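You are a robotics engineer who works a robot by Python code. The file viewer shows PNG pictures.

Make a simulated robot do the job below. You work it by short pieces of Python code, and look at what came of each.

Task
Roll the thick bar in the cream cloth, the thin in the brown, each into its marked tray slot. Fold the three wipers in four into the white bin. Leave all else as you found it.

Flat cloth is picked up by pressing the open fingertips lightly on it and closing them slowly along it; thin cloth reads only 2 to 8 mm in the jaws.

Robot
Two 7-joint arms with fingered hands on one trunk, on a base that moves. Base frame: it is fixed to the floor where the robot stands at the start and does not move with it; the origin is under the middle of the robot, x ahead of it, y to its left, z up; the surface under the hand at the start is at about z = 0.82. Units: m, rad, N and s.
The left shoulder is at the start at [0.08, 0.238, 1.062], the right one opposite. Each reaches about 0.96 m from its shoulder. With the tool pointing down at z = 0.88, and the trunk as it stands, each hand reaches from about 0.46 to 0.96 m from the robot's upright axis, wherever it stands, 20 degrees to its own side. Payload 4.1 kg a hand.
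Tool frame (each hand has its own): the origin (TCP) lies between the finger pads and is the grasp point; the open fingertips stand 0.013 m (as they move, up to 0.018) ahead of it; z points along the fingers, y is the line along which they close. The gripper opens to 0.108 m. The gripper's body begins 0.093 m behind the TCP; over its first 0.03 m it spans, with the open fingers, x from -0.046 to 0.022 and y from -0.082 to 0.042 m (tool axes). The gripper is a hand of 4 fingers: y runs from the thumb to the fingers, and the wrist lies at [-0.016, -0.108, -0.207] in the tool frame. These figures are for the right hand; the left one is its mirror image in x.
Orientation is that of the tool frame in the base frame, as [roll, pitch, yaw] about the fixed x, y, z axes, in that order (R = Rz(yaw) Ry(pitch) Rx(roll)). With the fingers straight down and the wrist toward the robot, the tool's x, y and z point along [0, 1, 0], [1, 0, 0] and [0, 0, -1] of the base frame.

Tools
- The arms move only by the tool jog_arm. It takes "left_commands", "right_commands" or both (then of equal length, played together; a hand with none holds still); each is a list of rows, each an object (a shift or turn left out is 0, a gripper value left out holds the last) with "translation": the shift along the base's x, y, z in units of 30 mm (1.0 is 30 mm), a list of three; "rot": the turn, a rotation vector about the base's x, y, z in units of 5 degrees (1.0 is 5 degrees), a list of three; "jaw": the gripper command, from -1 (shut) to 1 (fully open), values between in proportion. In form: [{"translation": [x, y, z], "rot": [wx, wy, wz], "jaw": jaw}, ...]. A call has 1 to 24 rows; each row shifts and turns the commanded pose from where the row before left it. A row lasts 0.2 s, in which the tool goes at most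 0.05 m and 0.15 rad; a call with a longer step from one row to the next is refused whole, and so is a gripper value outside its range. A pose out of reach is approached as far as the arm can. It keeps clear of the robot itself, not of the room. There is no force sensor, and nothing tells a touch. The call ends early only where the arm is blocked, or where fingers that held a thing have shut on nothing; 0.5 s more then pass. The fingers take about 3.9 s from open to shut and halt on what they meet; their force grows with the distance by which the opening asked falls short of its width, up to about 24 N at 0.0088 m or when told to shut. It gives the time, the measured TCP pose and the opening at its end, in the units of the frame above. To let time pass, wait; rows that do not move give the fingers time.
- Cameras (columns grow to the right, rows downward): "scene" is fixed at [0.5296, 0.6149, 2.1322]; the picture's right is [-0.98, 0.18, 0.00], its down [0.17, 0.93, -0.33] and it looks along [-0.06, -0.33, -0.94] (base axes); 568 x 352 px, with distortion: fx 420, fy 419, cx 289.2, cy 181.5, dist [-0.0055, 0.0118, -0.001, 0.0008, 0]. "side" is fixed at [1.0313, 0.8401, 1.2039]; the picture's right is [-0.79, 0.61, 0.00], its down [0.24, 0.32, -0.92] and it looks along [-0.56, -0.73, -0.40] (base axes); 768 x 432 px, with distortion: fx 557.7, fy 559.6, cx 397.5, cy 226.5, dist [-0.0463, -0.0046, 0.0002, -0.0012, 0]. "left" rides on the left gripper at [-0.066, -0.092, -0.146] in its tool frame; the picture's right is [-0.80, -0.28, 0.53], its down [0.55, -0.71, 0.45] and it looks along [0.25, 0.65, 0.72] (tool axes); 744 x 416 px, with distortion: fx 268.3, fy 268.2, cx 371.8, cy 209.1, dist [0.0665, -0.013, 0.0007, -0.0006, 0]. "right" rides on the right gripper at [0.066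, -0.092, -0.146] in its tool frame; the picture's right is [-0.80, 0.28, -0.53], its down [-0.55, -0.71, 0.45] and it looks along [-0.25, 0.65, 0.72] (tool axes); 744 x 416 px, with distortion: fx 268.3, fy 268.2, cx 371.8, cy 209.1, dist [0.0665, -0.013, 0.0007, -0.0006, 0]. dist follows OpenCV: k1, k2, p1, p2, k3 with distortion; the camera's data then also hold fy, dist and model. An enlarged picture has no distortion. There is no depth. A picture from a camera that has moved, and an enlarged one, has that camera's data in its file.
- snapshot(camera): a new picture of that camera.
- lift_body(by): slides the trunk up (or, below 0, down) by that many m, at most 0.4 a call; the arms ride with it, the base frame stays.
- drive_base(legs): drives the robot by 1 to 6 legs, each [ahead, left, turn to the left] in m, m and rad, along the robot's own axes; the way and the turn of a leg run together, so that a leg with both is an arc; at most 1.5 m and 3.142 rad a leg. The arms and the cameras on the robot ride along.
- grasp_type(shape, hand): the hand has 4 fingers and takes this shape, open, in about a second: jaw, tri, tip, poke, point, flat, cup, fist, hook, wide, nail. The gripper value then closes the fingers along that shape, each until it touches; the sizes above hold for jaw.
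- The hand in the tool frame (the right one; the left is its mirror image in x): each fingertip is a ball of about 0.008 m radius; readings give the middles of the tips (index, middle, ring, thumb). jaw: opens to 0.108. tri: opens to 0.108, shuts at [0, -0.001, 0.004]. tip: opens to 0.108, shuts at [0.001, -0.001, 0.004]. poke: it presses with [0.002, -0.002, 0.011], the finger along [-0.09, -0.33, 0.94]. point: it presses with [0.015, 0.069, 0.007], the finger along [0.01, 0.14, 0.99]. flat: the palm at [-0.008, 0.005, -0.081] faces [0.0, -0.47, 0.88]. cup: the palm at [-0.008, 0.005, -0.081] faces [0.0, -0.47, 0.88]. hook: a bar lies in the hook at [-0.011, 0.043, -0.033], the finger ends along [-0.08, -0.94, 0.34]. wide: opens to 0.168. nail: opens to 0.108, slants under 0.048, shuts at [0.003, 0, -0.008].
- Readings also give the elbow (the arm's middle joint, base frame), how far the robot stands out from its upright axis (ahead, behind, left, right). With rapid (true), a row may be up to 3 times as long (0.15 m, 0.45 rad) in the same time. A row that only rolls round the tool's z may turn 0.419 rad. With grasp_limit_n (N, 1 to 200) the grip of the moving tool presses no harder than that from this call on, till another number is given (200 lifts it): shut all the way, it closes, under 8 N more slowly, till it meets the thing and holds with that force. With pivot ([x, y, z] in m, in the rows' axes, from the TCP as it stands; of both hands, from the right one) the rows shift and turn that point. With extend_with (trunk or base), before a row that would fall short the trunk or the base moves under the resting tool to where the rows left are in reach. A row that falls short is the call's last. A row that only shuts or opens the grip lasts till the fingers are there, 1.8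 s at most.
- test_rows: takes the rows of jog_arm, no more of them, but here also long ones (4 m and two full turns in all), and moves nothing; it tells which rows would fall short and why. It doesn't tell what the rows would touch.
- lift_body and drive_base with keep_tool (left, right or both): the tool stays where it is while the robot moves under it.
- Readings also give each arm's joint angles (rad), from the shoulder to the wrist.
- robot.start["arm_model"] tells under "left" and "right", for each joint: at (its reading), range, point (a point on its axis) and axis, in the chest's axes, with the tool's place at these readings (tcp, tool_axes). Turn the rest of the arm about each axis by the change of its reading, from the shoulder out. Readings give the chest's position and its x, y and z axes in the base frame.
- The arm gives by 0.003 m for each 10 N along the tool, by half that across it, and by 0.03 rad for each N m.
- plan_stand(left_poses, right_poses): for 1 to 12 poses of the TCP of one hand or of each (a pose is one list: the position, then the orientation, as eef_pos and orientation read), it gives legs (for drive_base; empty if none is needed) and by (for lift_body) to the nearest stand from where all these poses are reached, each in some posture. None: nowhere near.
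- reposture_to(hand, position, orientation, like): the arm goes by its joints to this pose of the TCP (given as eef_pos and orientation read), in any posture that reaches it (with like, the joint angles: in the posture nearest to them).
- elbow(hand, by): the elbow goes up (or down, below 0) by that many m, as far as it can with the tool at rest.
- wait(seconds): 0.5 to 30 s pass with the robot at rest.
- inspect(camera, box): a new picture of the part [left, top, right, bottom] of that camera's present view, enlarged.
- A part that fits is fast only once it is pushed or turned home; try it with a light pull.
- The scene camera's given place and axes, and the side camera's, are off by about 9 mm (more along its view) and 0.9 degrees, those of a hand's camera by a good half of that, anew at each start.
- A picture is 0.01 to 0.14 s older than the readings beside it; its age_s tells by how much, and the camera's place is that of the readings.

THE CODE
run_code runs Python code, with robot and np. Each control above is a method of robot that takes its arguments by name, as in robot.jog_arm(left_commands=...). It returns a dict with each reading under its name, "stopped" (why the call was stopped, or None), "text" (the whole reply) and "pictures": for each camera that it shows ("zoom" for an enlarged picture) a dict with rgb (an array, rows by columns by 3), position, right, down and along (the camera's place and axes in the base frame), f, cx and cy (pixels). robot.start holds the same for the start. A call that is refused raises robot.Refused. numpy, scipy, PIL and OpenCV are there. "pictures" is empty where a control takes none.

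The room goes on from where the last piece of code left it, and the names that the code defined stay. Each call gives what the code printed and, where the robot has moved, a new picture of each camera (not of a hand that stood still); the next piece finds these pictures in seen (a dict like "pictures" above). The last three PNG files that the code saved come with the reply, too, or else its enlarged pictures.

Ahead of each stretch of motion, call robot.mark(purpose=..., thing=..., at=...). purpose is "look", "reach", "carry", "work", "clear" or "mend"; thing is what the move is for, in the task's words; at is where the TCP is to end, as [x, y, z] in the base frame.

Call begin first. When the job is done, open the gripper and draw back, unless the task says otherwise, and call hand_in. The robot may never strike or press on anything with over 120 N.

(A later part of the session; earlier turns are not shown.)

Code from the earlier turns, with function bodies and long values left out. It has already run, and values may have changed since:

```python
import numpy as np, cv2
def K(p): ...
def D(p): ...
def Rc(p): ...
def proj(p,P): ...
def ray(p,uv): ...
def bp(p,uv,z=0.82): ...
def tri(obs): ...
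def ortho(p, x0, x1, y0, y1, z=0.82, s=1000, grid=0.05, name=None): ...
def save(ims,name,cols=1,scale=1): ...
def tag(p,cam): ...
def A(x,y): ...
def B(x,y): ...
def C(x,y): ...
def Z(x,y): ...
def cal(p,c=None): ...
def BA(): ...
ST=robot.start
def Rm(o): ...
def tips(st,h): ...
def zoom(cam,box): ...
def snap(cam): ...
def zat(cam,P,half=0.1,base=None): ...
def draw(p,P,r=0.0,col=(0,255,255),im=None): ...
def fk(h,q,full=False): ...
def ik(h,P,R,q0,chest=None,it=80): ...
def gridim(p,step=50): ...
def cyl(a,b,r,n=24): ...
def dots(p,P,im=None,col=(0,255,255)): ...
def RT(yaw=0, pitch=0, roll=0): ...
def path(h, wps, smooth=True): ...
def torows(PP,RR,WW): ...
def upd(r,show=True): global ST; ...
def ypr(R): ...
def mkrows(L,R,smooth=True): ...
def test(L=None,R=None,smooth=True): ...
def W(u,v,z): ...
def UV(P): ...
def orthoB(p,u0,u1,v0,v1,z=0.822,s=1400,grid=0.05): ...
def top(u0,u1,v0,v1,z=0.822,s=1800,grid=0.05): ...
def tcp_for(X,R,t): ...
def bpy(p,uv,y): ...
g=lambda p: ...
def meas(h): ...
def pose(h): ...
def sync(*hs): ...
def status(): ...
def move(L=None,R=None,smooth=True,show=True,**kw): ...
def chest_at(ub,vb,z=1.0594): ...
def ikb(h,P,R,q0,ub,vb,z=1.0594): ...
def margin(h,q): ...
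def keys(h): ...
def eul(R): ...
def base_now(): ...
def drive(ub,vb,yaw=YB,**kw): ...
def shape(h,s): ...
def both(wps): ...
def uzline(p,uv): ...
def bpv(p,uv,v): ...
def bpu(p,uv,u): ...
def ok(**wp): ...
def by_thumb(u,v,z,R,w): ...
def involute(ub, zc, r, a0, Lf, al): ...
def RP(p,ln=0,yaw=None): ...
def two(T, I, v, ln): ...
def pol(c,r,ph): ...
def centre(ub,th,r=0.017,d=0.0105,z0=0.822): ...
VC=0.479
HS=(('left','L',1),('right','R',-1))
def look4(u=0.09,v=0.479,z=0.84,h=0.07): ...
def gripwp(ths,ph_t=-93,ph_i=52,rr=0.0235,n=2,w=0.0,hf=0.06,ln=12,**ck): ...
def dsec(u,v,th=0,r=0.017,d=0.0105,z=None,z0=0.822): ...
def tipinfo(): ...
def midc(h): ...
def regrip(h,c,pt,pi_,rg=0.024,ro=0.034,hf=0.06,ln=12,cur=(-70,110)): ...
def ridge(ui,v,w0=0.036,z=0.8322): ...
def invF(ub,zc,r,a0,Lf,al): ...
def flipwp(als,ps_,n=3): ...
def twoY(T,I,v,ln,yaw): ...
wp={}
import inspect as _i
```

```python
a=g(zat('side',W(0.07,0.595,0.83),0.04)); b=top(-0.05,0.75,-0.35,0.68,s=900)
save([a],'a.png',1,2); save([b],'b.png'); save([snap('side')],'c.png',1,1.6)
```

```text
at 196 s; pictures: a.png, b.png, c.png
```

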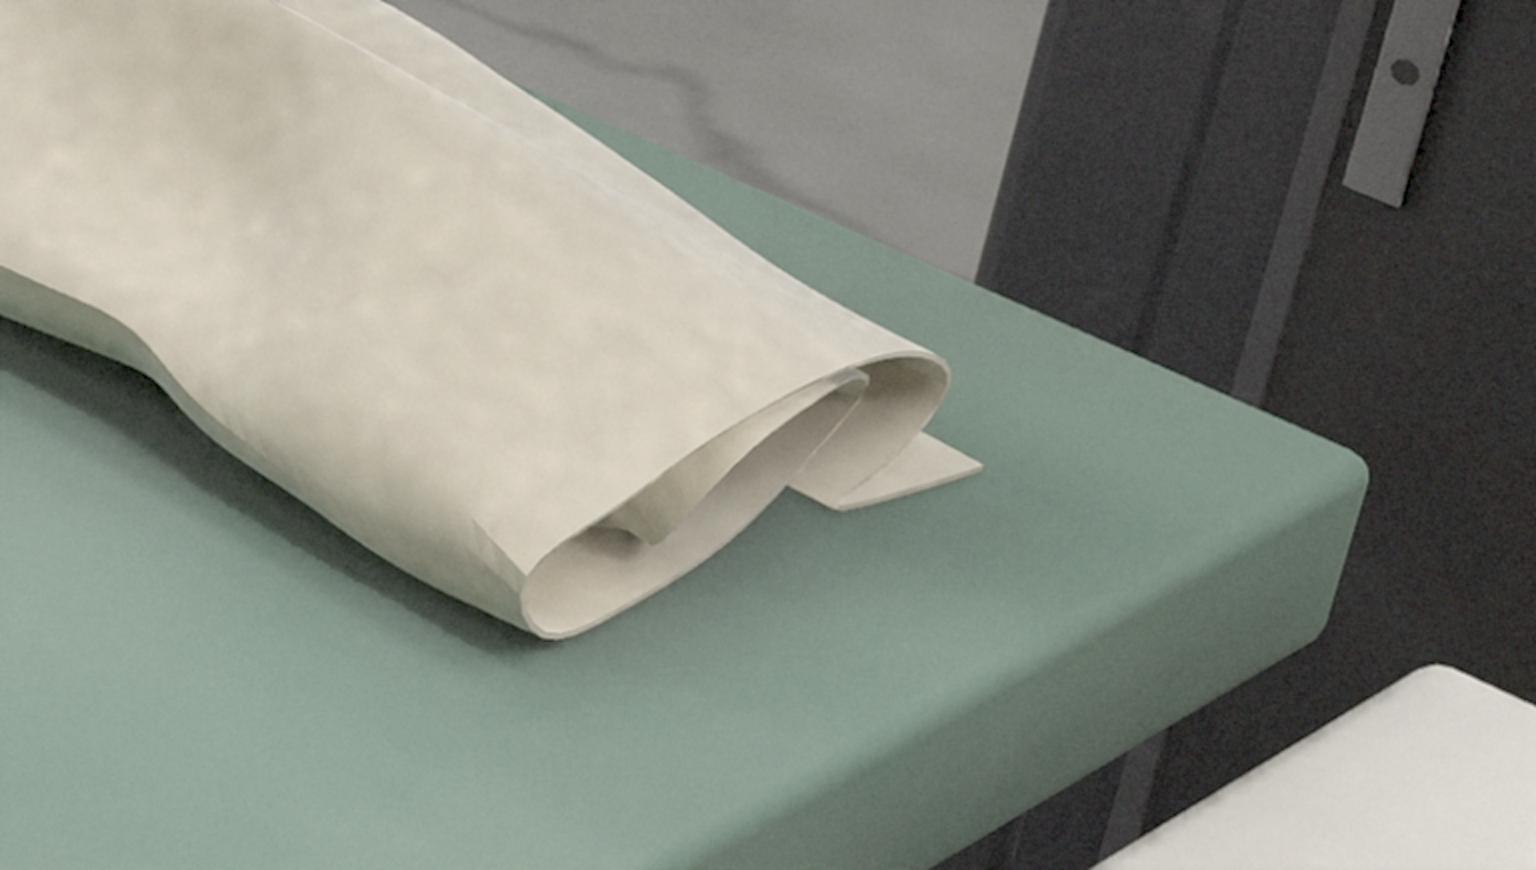

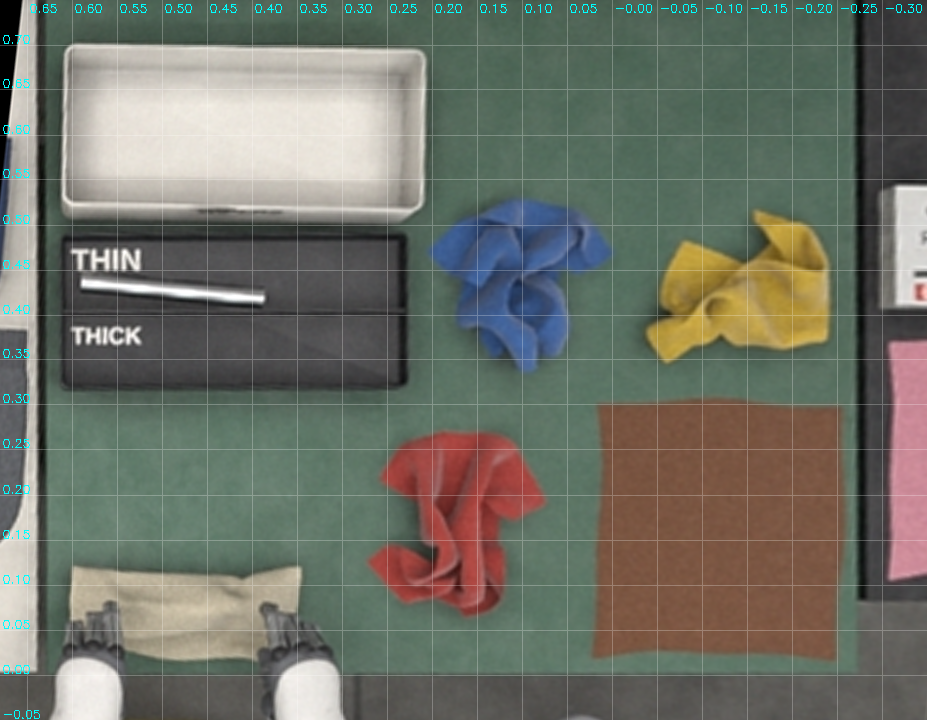

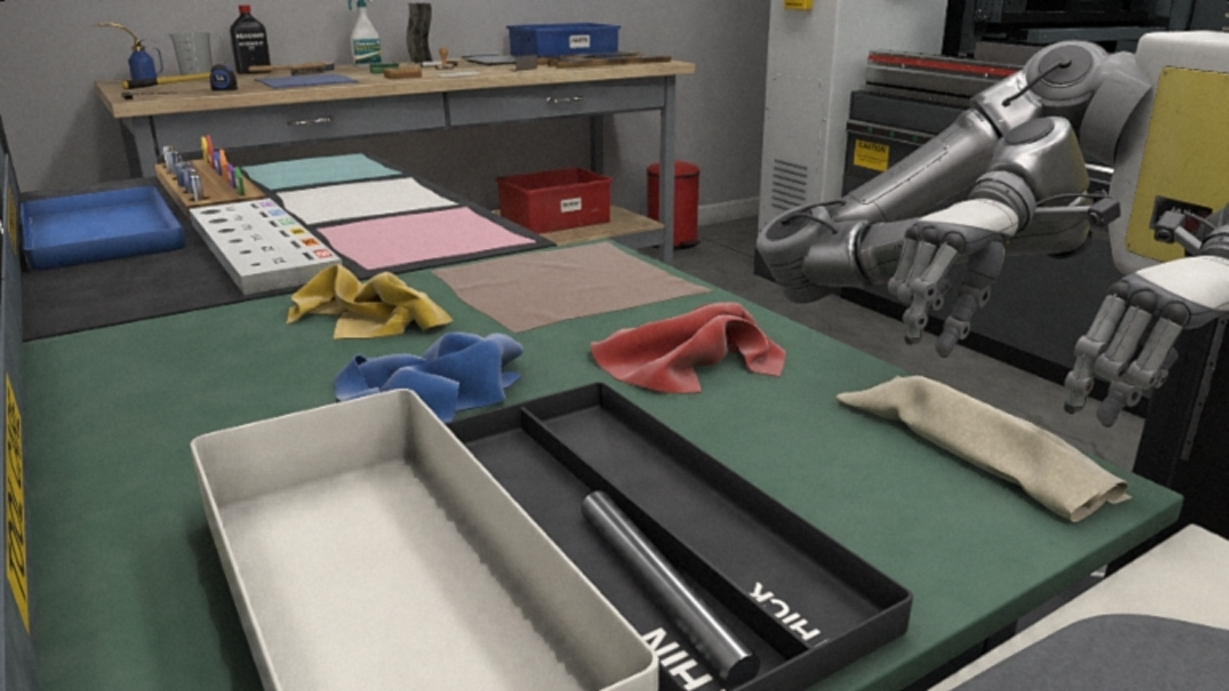

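```python
p=zat('side',W(0.07,0.595,0.83),0.04); c=cal(p)
print(p['rgb'].shape)
pts=[(650,543),(700,490),(760,432),(868,378),(790,483),(700,565),(555,638),(525,595),(600,520),(750,410),(900,353),(948,378),(915,437),(840,505),(982,466)]
Q=[]
for x,y in pts:
    q=bpv(c,(x/2,y/2),0.602); Q.append(q); print(np.round(q,4))
Q=np.array(Q); print(np.cumsum(np.linalg.norm(np.diff(Q,axis=0),axis=1)).round(3))
```

```text
(435, 768, 3)
[0.1019 0.602  0.8309]
[0.094  0.602  0.8348]
[0.0843 0.602  0.8386]
[0.0635 0.602  0.8384]
[0.0749 0.602  0.829 ]
[0.09   0.602  0.8239]
[0.1169 0.602  0.8244]
[0.1251 0.602  0.8327]
[0.1135 0.602  0.8378]
[0.0876 0.602  0.8425]
[0.0577 0.602  0.8397]
[0.0452 0.602  0.8323]
[0.0493 0.602  0.8261]
[0.0624 0.602  0.8218]
[0.0317 0.602  0.8163]
[0.009 0.019 0.04  0.055 0.071 0.098 0.109 0.122 0.148 0.178 0.193 0.2
 0.214 0.245]
at 196 s; pictures: 375_zoom.png
```

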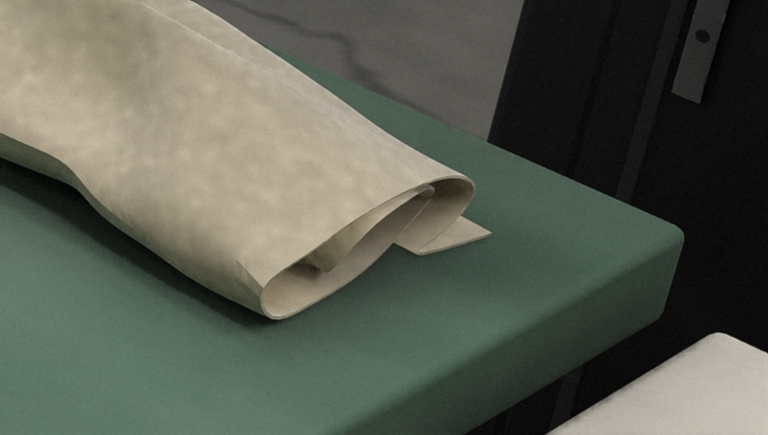

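```python
import time; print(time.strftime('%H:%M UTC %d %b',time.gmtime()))
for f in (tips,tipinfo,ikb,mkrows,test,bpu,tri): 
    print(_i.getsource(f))
tipinfo()
pl=snap('left'); pr=snap('right')
save([g(orthoB(pl,-0.03,0.10,0.32,0.63,0.823,3000,0.02)),g(orthoB(pr,-0.03,0.10,0.32,0.63,0.823,3000,0.02))],'a.png',1)
```

```text
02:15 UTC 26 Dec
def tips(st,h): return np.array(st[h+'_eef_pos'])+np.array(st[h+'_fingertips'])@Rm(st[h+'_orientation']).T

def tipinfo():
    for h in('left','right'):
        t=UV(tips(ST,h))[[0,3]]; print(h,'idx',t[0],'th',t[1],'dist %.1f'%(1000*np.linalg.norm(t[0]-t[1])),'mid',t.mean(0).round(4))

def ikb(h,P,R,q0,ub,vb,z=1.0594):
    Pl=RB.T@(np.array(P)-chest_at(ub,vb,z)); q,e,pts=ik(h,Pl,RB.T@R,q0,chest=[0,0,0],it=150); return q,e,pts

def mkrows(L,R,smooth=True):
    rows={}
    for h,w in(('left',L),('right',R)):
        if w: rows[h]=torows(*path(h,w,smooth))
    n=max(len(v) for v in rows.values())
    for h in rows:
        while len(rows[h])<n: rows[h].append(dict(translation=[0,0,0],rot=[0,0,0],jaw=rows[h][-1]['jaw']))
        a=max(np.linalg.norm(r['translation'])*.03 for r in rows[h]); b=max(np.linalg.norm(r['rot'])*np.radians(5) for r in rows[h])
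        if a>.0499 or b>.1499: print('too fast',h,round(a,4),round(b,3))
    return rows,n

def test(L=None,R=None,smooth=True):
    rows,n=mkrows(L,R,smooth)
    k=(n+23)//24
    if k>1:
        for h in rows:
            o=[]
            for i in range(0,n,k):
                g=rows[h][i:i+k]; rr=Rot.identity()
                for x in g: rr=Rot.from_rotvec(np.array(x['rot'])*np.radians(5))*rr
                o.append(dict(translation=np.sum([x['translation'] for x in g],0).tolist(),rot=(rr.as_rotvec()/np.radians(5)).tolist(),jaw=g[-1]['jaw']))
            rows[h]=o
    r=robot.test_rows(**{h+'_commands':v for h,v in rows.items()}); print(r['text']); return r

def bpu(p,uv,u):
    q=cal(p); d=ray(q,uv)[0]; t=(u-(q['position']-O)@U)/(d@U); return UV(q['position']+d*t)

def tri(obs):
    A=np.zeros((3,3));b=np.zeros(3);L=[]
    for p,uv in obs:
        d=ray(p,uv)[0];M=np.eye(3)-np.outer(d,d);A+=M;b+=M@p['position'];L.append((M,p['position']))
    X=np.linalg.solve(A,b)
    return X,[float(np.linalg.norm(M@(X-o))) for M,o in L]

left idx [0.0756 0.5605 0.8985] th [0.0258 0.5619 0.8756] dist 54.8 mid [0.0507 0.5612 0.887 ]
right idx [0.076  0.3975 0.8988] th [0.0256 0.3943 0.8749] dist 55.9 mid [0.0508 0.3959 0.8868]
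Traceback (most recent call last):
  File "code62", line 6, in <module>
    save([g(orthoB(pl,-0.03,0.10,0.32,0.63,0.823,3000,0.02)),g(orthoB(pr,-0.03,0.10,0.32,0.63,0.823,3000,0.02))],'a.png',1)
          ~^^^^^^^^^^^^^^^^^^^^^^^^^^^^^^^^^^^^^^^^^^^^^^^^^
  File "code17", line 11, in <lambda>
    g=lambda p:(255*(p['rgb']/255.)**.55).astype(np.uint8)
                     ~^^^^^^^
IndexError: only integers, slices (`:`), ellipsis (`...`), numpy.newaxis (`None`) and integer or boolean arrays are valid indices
at 196 s; pictures: none, as the robot has not moved
```

```python
def g(p):
    a=p['rgb'] if isinstance(p,dict) else p
    return (255*(a/255.)**.55).astype(np.uint8)
print(np.round(ST['left_fingertips'],4)); print(np.round(ST['right_fingertips'],4))
zl=zat('left',W(0.03,0.49,0.823),0.11); zr=zat('right',W(0.03,0.45,0.823),0.11)
save([g(orthoB(zl,-0.03,0.10,0.32,0.63,0.823,3600,0.02)),g(orthoB(zr,-0.03,0.10,0.32,0.63,0.823,3600,0.02))],'a.png',1)
```

```text
[[ 0.0002  0.0273  0.0036]
 [ 0.0093 -0.0043 -0.0509]
 [ 0.0271 -0.0077 -0.0599]
 [ 0.0017 -0.0275  0.0031]]
[[ 0.0008  0.0275  0.0036]
 [-0.0098 -0.0039 -0.0511]
 [-0.0269 -0.0082 -0.0598]
 [-0.0024 -0.0283  0.0035]]
at 196 s; pictures: a.png
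```

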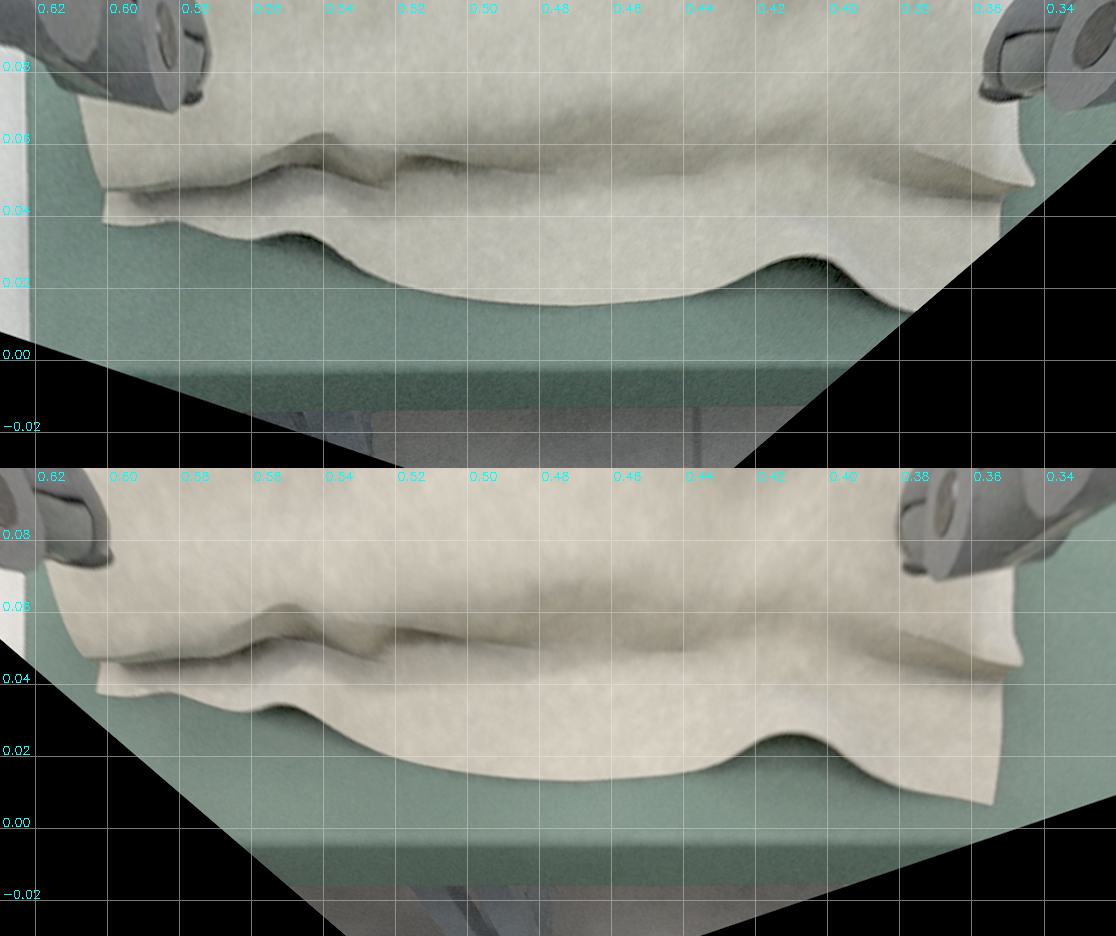

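```python
def by_index(u,v,z,R,w): return W(u,v,z)-R@np.array([0,w/2+0.0085,0.0036])
robot.mark(purpose='reach',thing='cream cloth',at=W(0.01,0.475,0.79).tolist())
drive(-0.57,0.457)
RL,RR=RP(55,-5),RP(55,5); w=0.08
vl,vr=0.565,0.386
bi=lambda u,v,z,R,n:(by_index(u,v,z,R,w),R,w,n)
wp=dict(L=[bi(0.034,vl,0.848,RL,7),bi(0.039,vl,0.828,RL,3)],R=[bi(0.03,vr,0.848,RR,7),bi(0.032,vr,0.828,RR,3)])
if ok(**wp):
    move(**wp); tipinfo()
    look4(0.04,0.475,0.83,0.12)
```

```text
base uv [-0.5716  0.4566  0.    ] -3.7815214478634336
every row is in reach
left fingertips at the last pose, as now bent (base frame): [[0.335, 0.562, 0.81], [0.274, 0.58, 0.815], [0.267, 0.599, 0.816], [0.303, 0.566, 0.765]]
right fingertips at the last pose, as now bent (base frame): [[0.316, 0.385, 0.81], [0.253, 0.374, 0.815], [0.244, 0.357, 0.816], [0.284, 0.384, 0.765]]
left uv [0.0059 0.5653 0.7938] ypr [-7.8 55.5 -2.8] w 0.0832 err mm [-2.4  0.1  3.5] q [ 0.1   0.41 -0.75  2.06 -1.02 -0.84  1.32]
right uv [0.0009 0.3861 0.7903] ypr [ 0.1 55.2  2.9] w 0.0796 err mm [-0.3  0.5 -0. ] q [ 0.62  0.69 -1.39  2.06 -0.92 -1.44  1.74]
t 200.1 base [-0.2698, 0.4938, -0.066] chest [-0.2673, 0.4939, 1.0604]
left idx [0.0361 0.5651 0.8288] th [-0.0181  0.5699  0.753 ] dist 93.3 mid [0.009  0.5675 0.7909]
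right idx [0.0319 0.3872 0.827 ] th [-0.0233  0.3814  0.7486] dist 96.1 mid [0.0043 0.3843 0.7878]
at 200 s; pictures: scene, right, left, side, a.png
```

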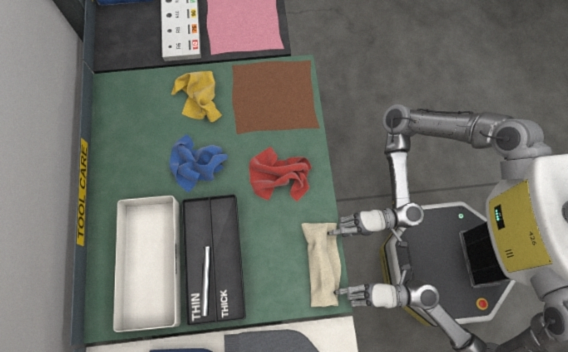

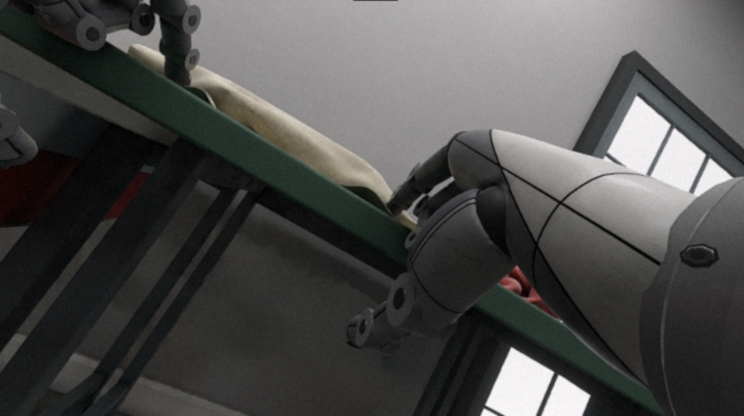

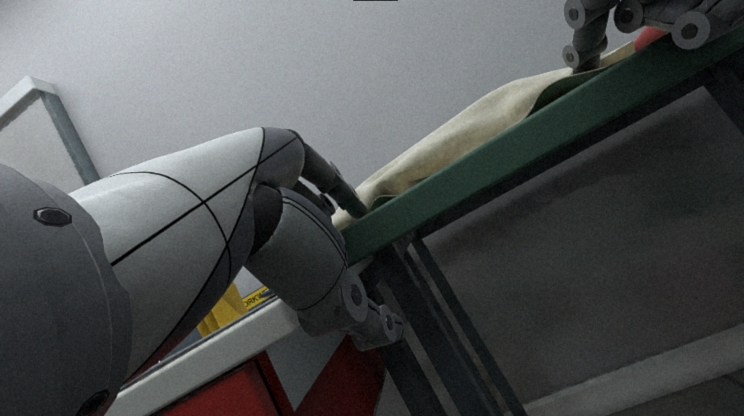

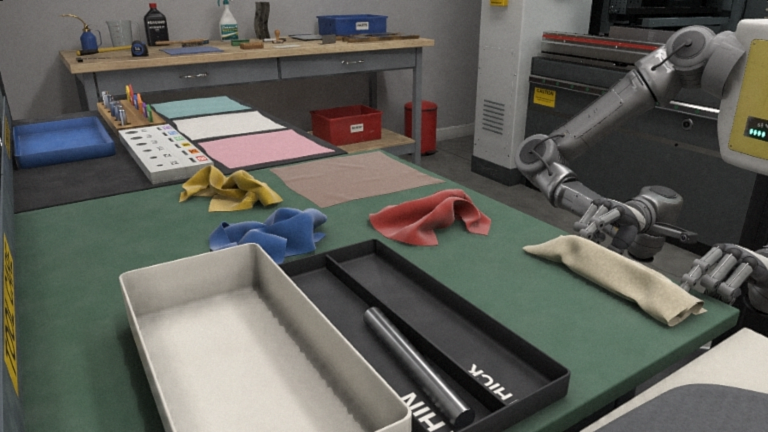

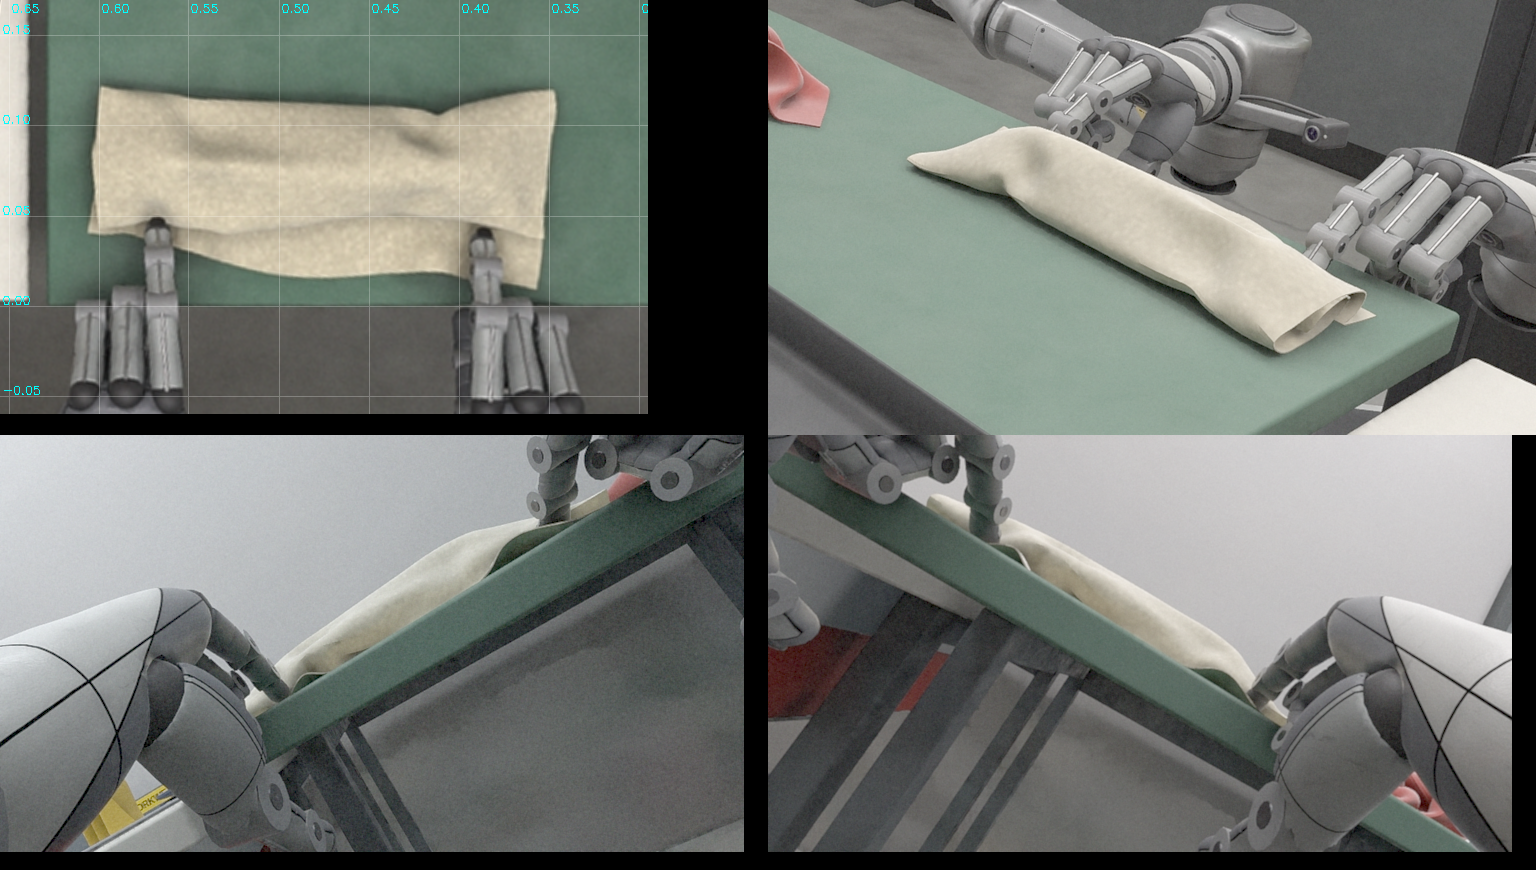

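```python
robot.mark(purpose='work',thing='cream cloth',at=W(-0.02,0.475,0.79).tolist())
wp=dict(L=[bi(0.006,vl,0.8275,RL,5)],R=[bi(0.006,vr,0.827,RR,5)])
if ok(**wp):
    move(**wp); tipinfo()
    look4(0.03,0.475,0.83,0.12)
```

```text
every row is in reach
left fingertips at the last pose, as now bent (base frame): [[0.314, 0.563, 0.825], [0.241, 0.582, 0.816], [0.234, 0.601, 0.816], [0.26, 0.572, 0.749]]
right fingertips at the last pose, as now bent (base frame): [[0.302, 0.385, 0.826], [0.227, 0.375, 0.814], [0.218, 0.358, 0.815], [0.246, 0.384, 0.748]]
left uv [-0.0239  0.5648  0.7896] ypr [-7.8 55.2 -2.9] w 0.0814 err mm [ 0.8 -0.6 -0.2] q [ 0.03  0.41 -0.77  2.11 -1.07 -0.85  1.32]
right uv [-0.024   0.3851  0.7895] ypr [ 0.  55.2  2.8] w 0.0792 err mm [ 0.7 -0.7  0.2] q [ 0.59  0.69 -1.42  2.11 -0.96 -1.49  1.72]
t 201.6 base [-0.2696, 0.4937, -0.066] chest [-0.266, 0.494, 1.0608]
left idx [0.0073 0.5644 0.8277] th [-0.0481  0.5693  0.7489] dist 96.5 mid [-0.0204  0.5669  0.7883]
right idx [0.0078 0.3854 0.8266] th [-0.0481  0.3804  0.7478] dist 96.7 mid [-0.0201  0.3829  0.7872]
at 202 s; pictures: scene, right, left, side, a.png
```

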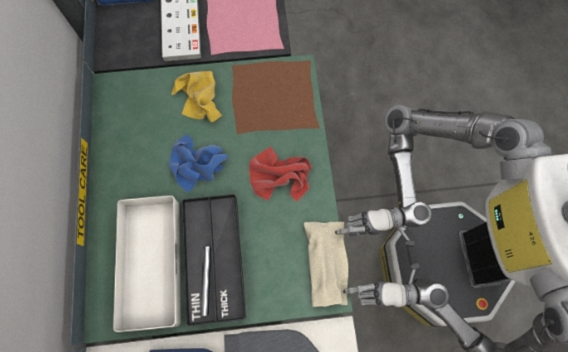

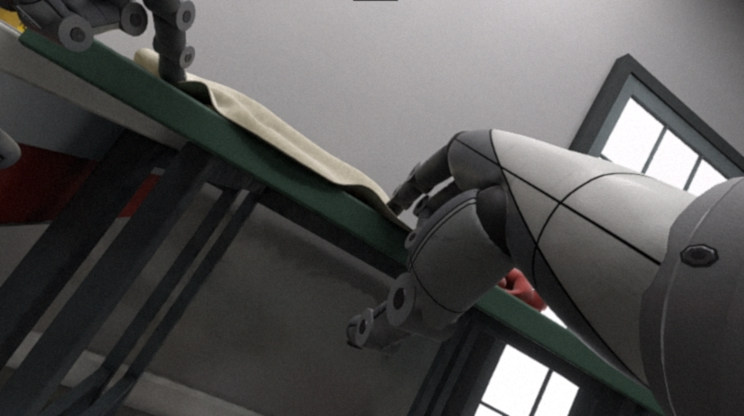

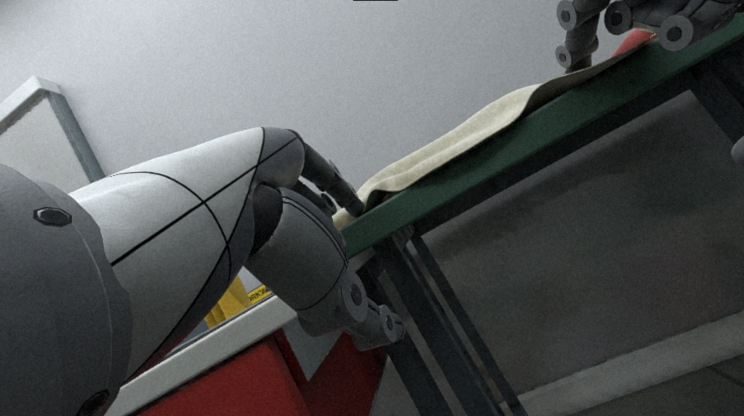

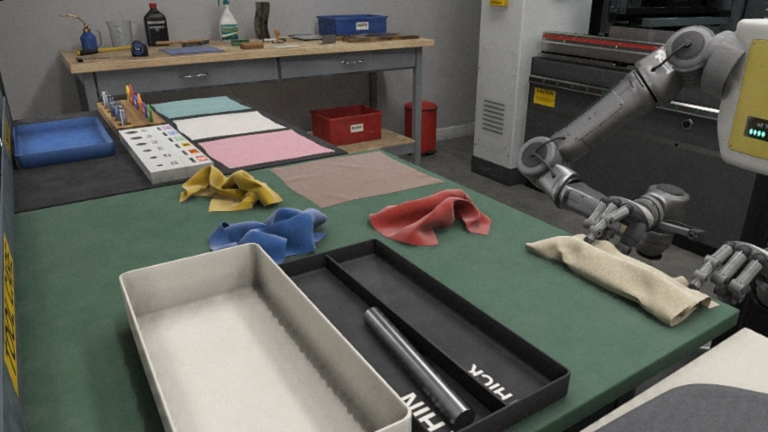

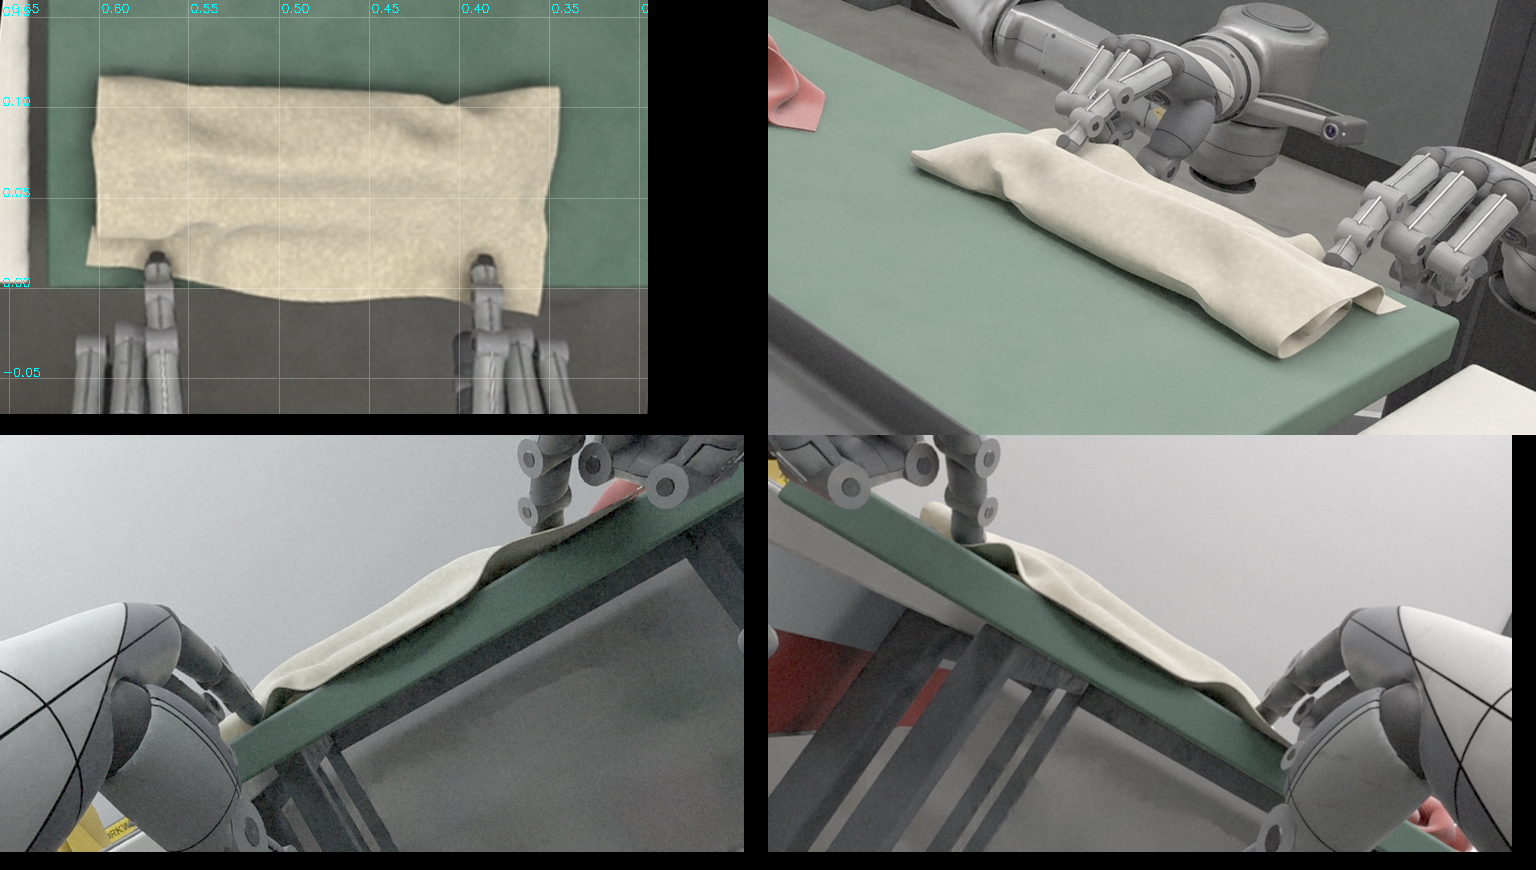

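```python
wp=dict(L=[bi(0.010,vl,0.838,RL,2),bi(0.025,vl,0.834,RL,2),bi(0.027,vl,0.827,RL,2),bi(-0.002,vl,0.827,RL,5)],
        R=[bi(0.008,vr,0.837,RR,2),bi(0.014,vr,0.833,RR,2),bi(0.015,vr,0.8265,RR,2),bi(-0.002,vr,0.8265,RR,5)])
if ok(smooth=False,**wp):
    move(smooth=False,**wp); tipinfo()
    look4(0.03,0.475,0.83,0.12)
```

```text
every row is in reach
left fingertips at the last pose, as now bent (base frame): [[0.307, 0.564, 0.827], [0.233, 0.583, 0.814], [0.226, 0.602, 0.815], [0.252, 0.573, 0.748]]
right fingertips at the last pose, as now bent (base frame): [[0.295, 0.385, 0.826], [0.219, 0.376, 0.814], [0.21, 0.359, 0.815], [0.238, 0.384, 0.747]]
left uv [-0.0319  0.5651  0.7894] ypr [-7.8 55.3 -2.9] w 0.081 err mm [ 0.8 -0.2  0.1] q [ 0.02  0.41 -0.78  2.13 -1.09 -0.85  1.31]
right uv [-0.0322  0.3856  0.7893] ypr [ 0.1 55.3  2.9] w 0.081 err mm [ 0.5 -0.1  0.5] q [ 0.58  0.69 -1.43  2.12 -0.97 -1.5   1.71]
t 204.3 base [-0.2696, 0.4938, -0.066] chest [-0.2661, 0.494, 1.0605]
left idx [3.000e-04 5.654e-01 8.268e-01] th [-0.056   0.5697  0.7487] dist 96.4 mid [-0.0278  0.5676  0.7877]
right idx [-5.000e-04  3.859e-01  8.264e-01] th [-0.0563  0.3809  0.7476] dist 96.7 mid [-0.0284  0.3834  0.787 ]
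at 205 s; pictures: scene, right, left, side, a.png
```

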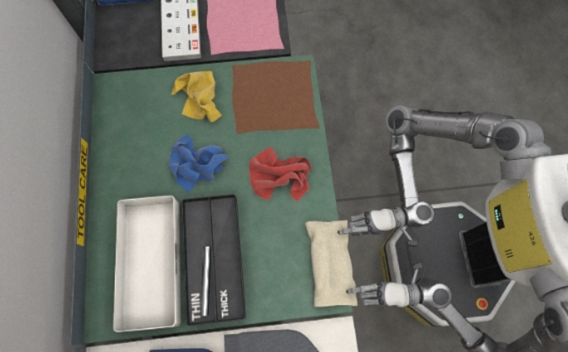

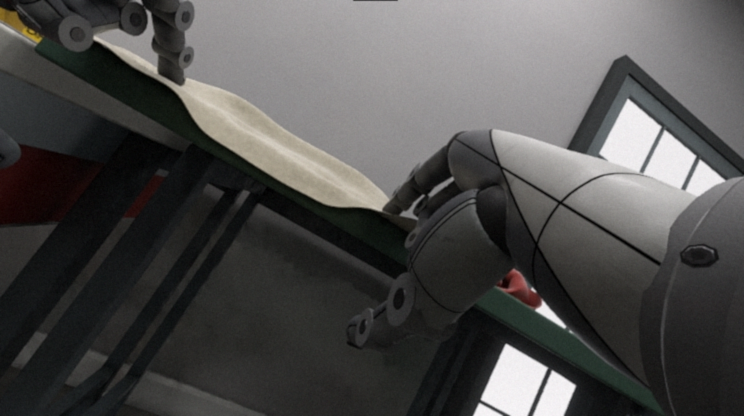

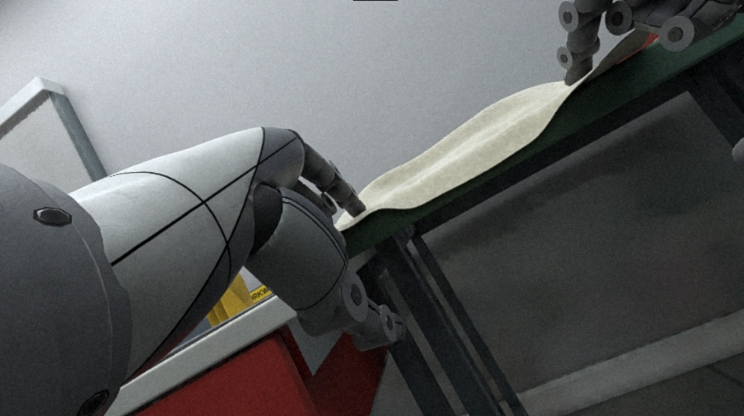

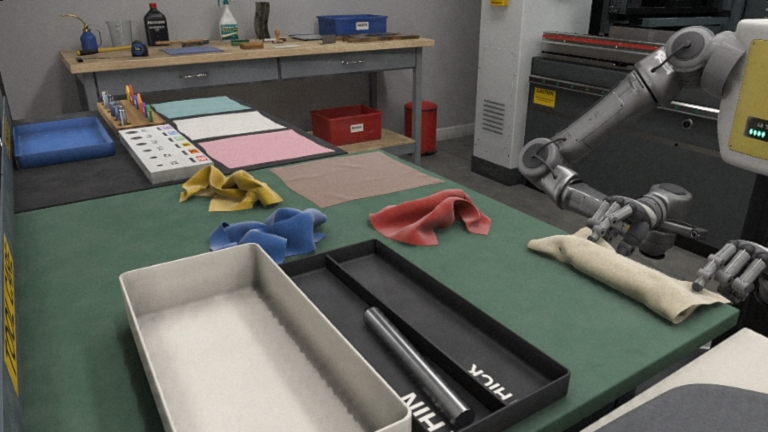

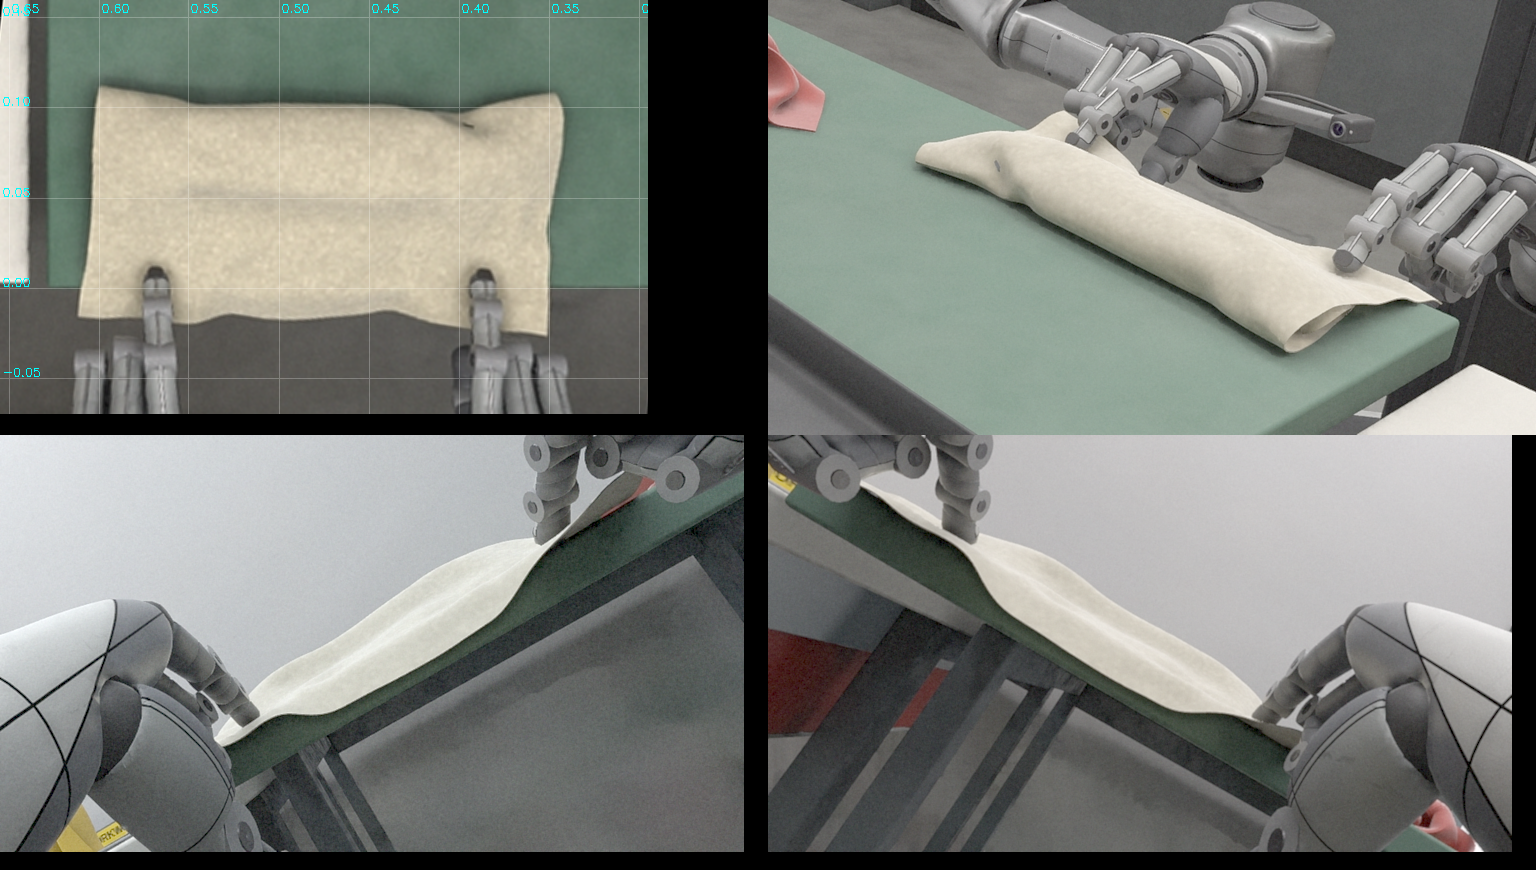

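```python
def tw(T,I,v,ln,n): 
    P,R,w=two(T,I,v,ln); return (P,R,max(w,0),n)
def edge_close(v,ln,du=0):
    return [tw((-0.032+du,0.778),(-0.002+du,0.8275),v,ln,4),tw((-0.0175+du,0.802),(-0.002+du,0.829),v,ln,5),
            (W(-0.009+du,v,0.8255),RP(55,ln),0.004,2),(W(-0.010+du,v,0.829),RP(55,ln),0.0,1),(None,None,0.0,3)]
robot.mark(purpose='reach',thing='cream cloth',at=W(-0.01,0.475,0.829).tolist())
wp=dict(L=edge_close(vl,-5),R=edge_close(vr,5))
if ok(smooth=False,**wp):
    move(smooth=False,**wp); tipinfo()
    look4(0.03,0.475,0.83,0.12)
```

```text
every row is in reach
left fingertips at the last pose, as now bent (base frame): [[0.329, 0.562, 0.866], [0.256, 0.582, 0.854], [0.249, 0.6, 0.855], [0.274, 0.571, 0.788]]
right fingertips at the last pose, as now bent (base frame): [[0.317, 0.384, 0.867], [0.242, 0.374, 0.854], [0.232, 0.357, 0.855], [0.261, 0.383, 0.787]]
left uv [-0.0094  0.5651  0.8291] ypr [-7.9 55.1 -2.9] w 0.0 err mm [0.6 0.1 0.1] q [ 0.12  0.41 -0.77  2.18 -0.93 -0.94  1.18]
right uv [-0.0098  0.3856  0.8284] ypr [ 0. 55.  3.] w 0.0 err mm [ 0.2 -0.4 -0.6] q [ 0.64  0.7  -1.37  2.17 -0.87 -1.5   1.65]
t 208.1 base [-0.2697, 0.4938, -0.066] chest [-0.2658, 0.4939, 1.0608]
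left idx [-0.0047  0.5625  0.8294] th [-0.0141  0.5644  0.817 ] dist 15.7 mid [-0.0094  0.5634  0.8232]
right idx [-0.0026  0.3871  0.8297] th [-0.0113  0.3869  0.8184] dist 14.3 mid [-0.007  0.387  0.824]
at 210 s; pictures: scene, right, left, side, a.png
```

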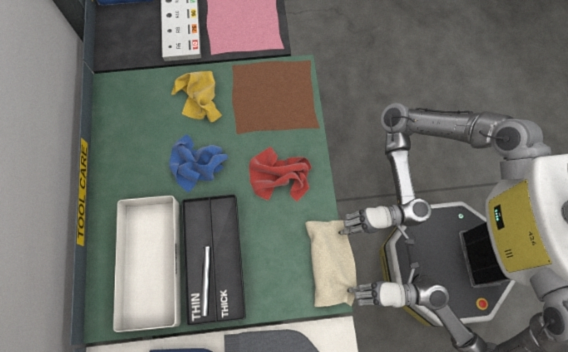

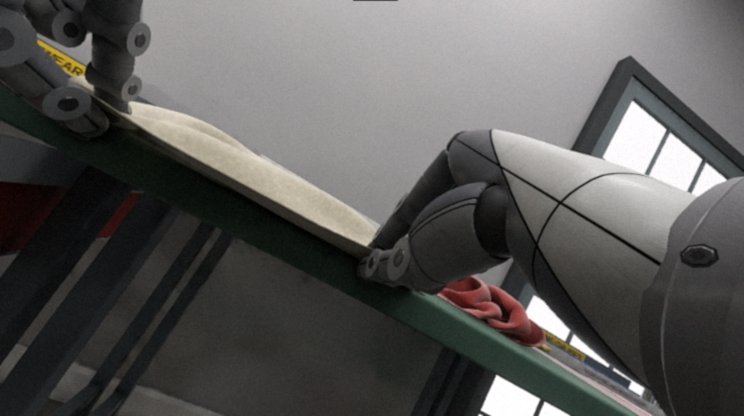

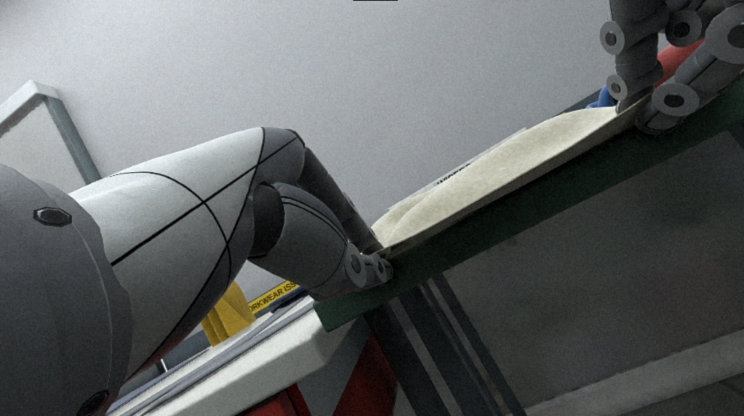

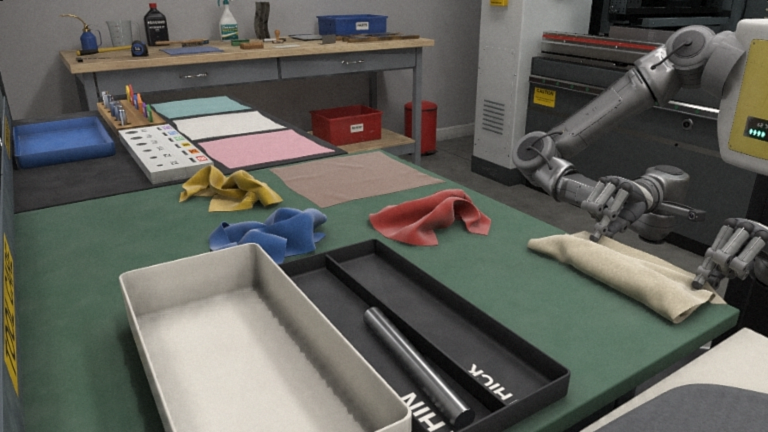

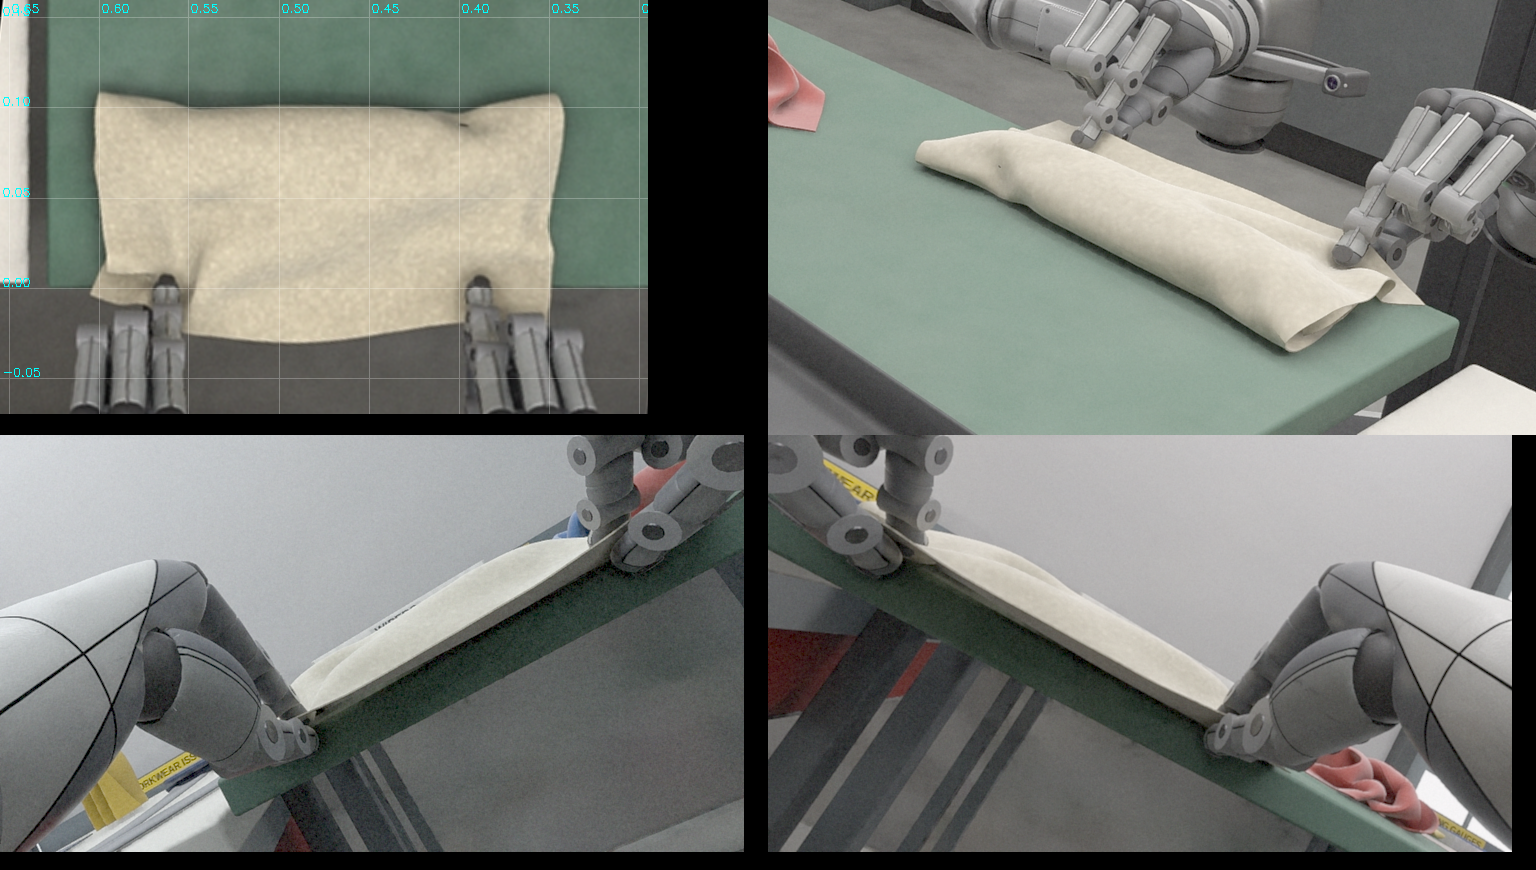

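```python
robot.mark(purpose='work',thing='cream cloth',at=W(0.095,0.475,0.958).tolist())
pts=[(-0.012,0.85,55,3),(-0.002,0.90,48,3),(0.038,0.94,36,3),(0.094,0.957,22,4)]
wp=dict(L=[(W(u,vl+0.002,z),RP(p,-5),0.0,n) for u,z,p,n in pts],R=[(W(u,vr-0.002,z),RP(p,5),0.0,n) for u,z,p,n in pts])
if ok(**wp):
    move(**wp); tipinfo()
    look4(0.07,0.475,0.86,0.14)
```

```text
every row is in reach
left fingertips at the last pose, as now bent (base frame): [[0.405, 0.557, 0.953], [0.379, 0.575, 1.005], [0.375, 0.594, 1.011], [0.392, 0.56, 0.948]]
right fingertips at the last pose, as now bent (base frame): [[0.396, 0.379, 0.954], [0.365, 0.364, 1.005], [0.358, 0.347, 1.01], [0.384, 0.379, 0.95]]
left uv [0.094  0.5671 0.9562] ypr [-5.7 22.1 -4.7] w 0.0 err mm [ 0.   0.1 -0.8] q [ 0.79  0.31 -0.43  2.14  0.1  -1.79  0.76]
right uv [0.0942 0.3841 0.9574] ypr [-1.9 22.1  4.5] w 0.0 err mm [0.2 0.1 0.4] q [ 1.04  0.68 -0.87  2.17  0.35 -1.67  1.31]
t 212.8 base [-0.2697, 0.4937, -0.066] chest [-0.2641, 0.4937, 1.0602]
left idx [0.0957 0.5652 0.9534] th [0.0849 0.5669 0.9482] dist 12.1 mid [0.0903 0.566  0.9508]
right idx [0.096  0.3863 0.9548] th [0.0878 0.3856 0.9499] dist 9.6 mid [0.0919 0.386  0.9524]
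at 213 s; pictures: scene, right, left, side, a.png
```

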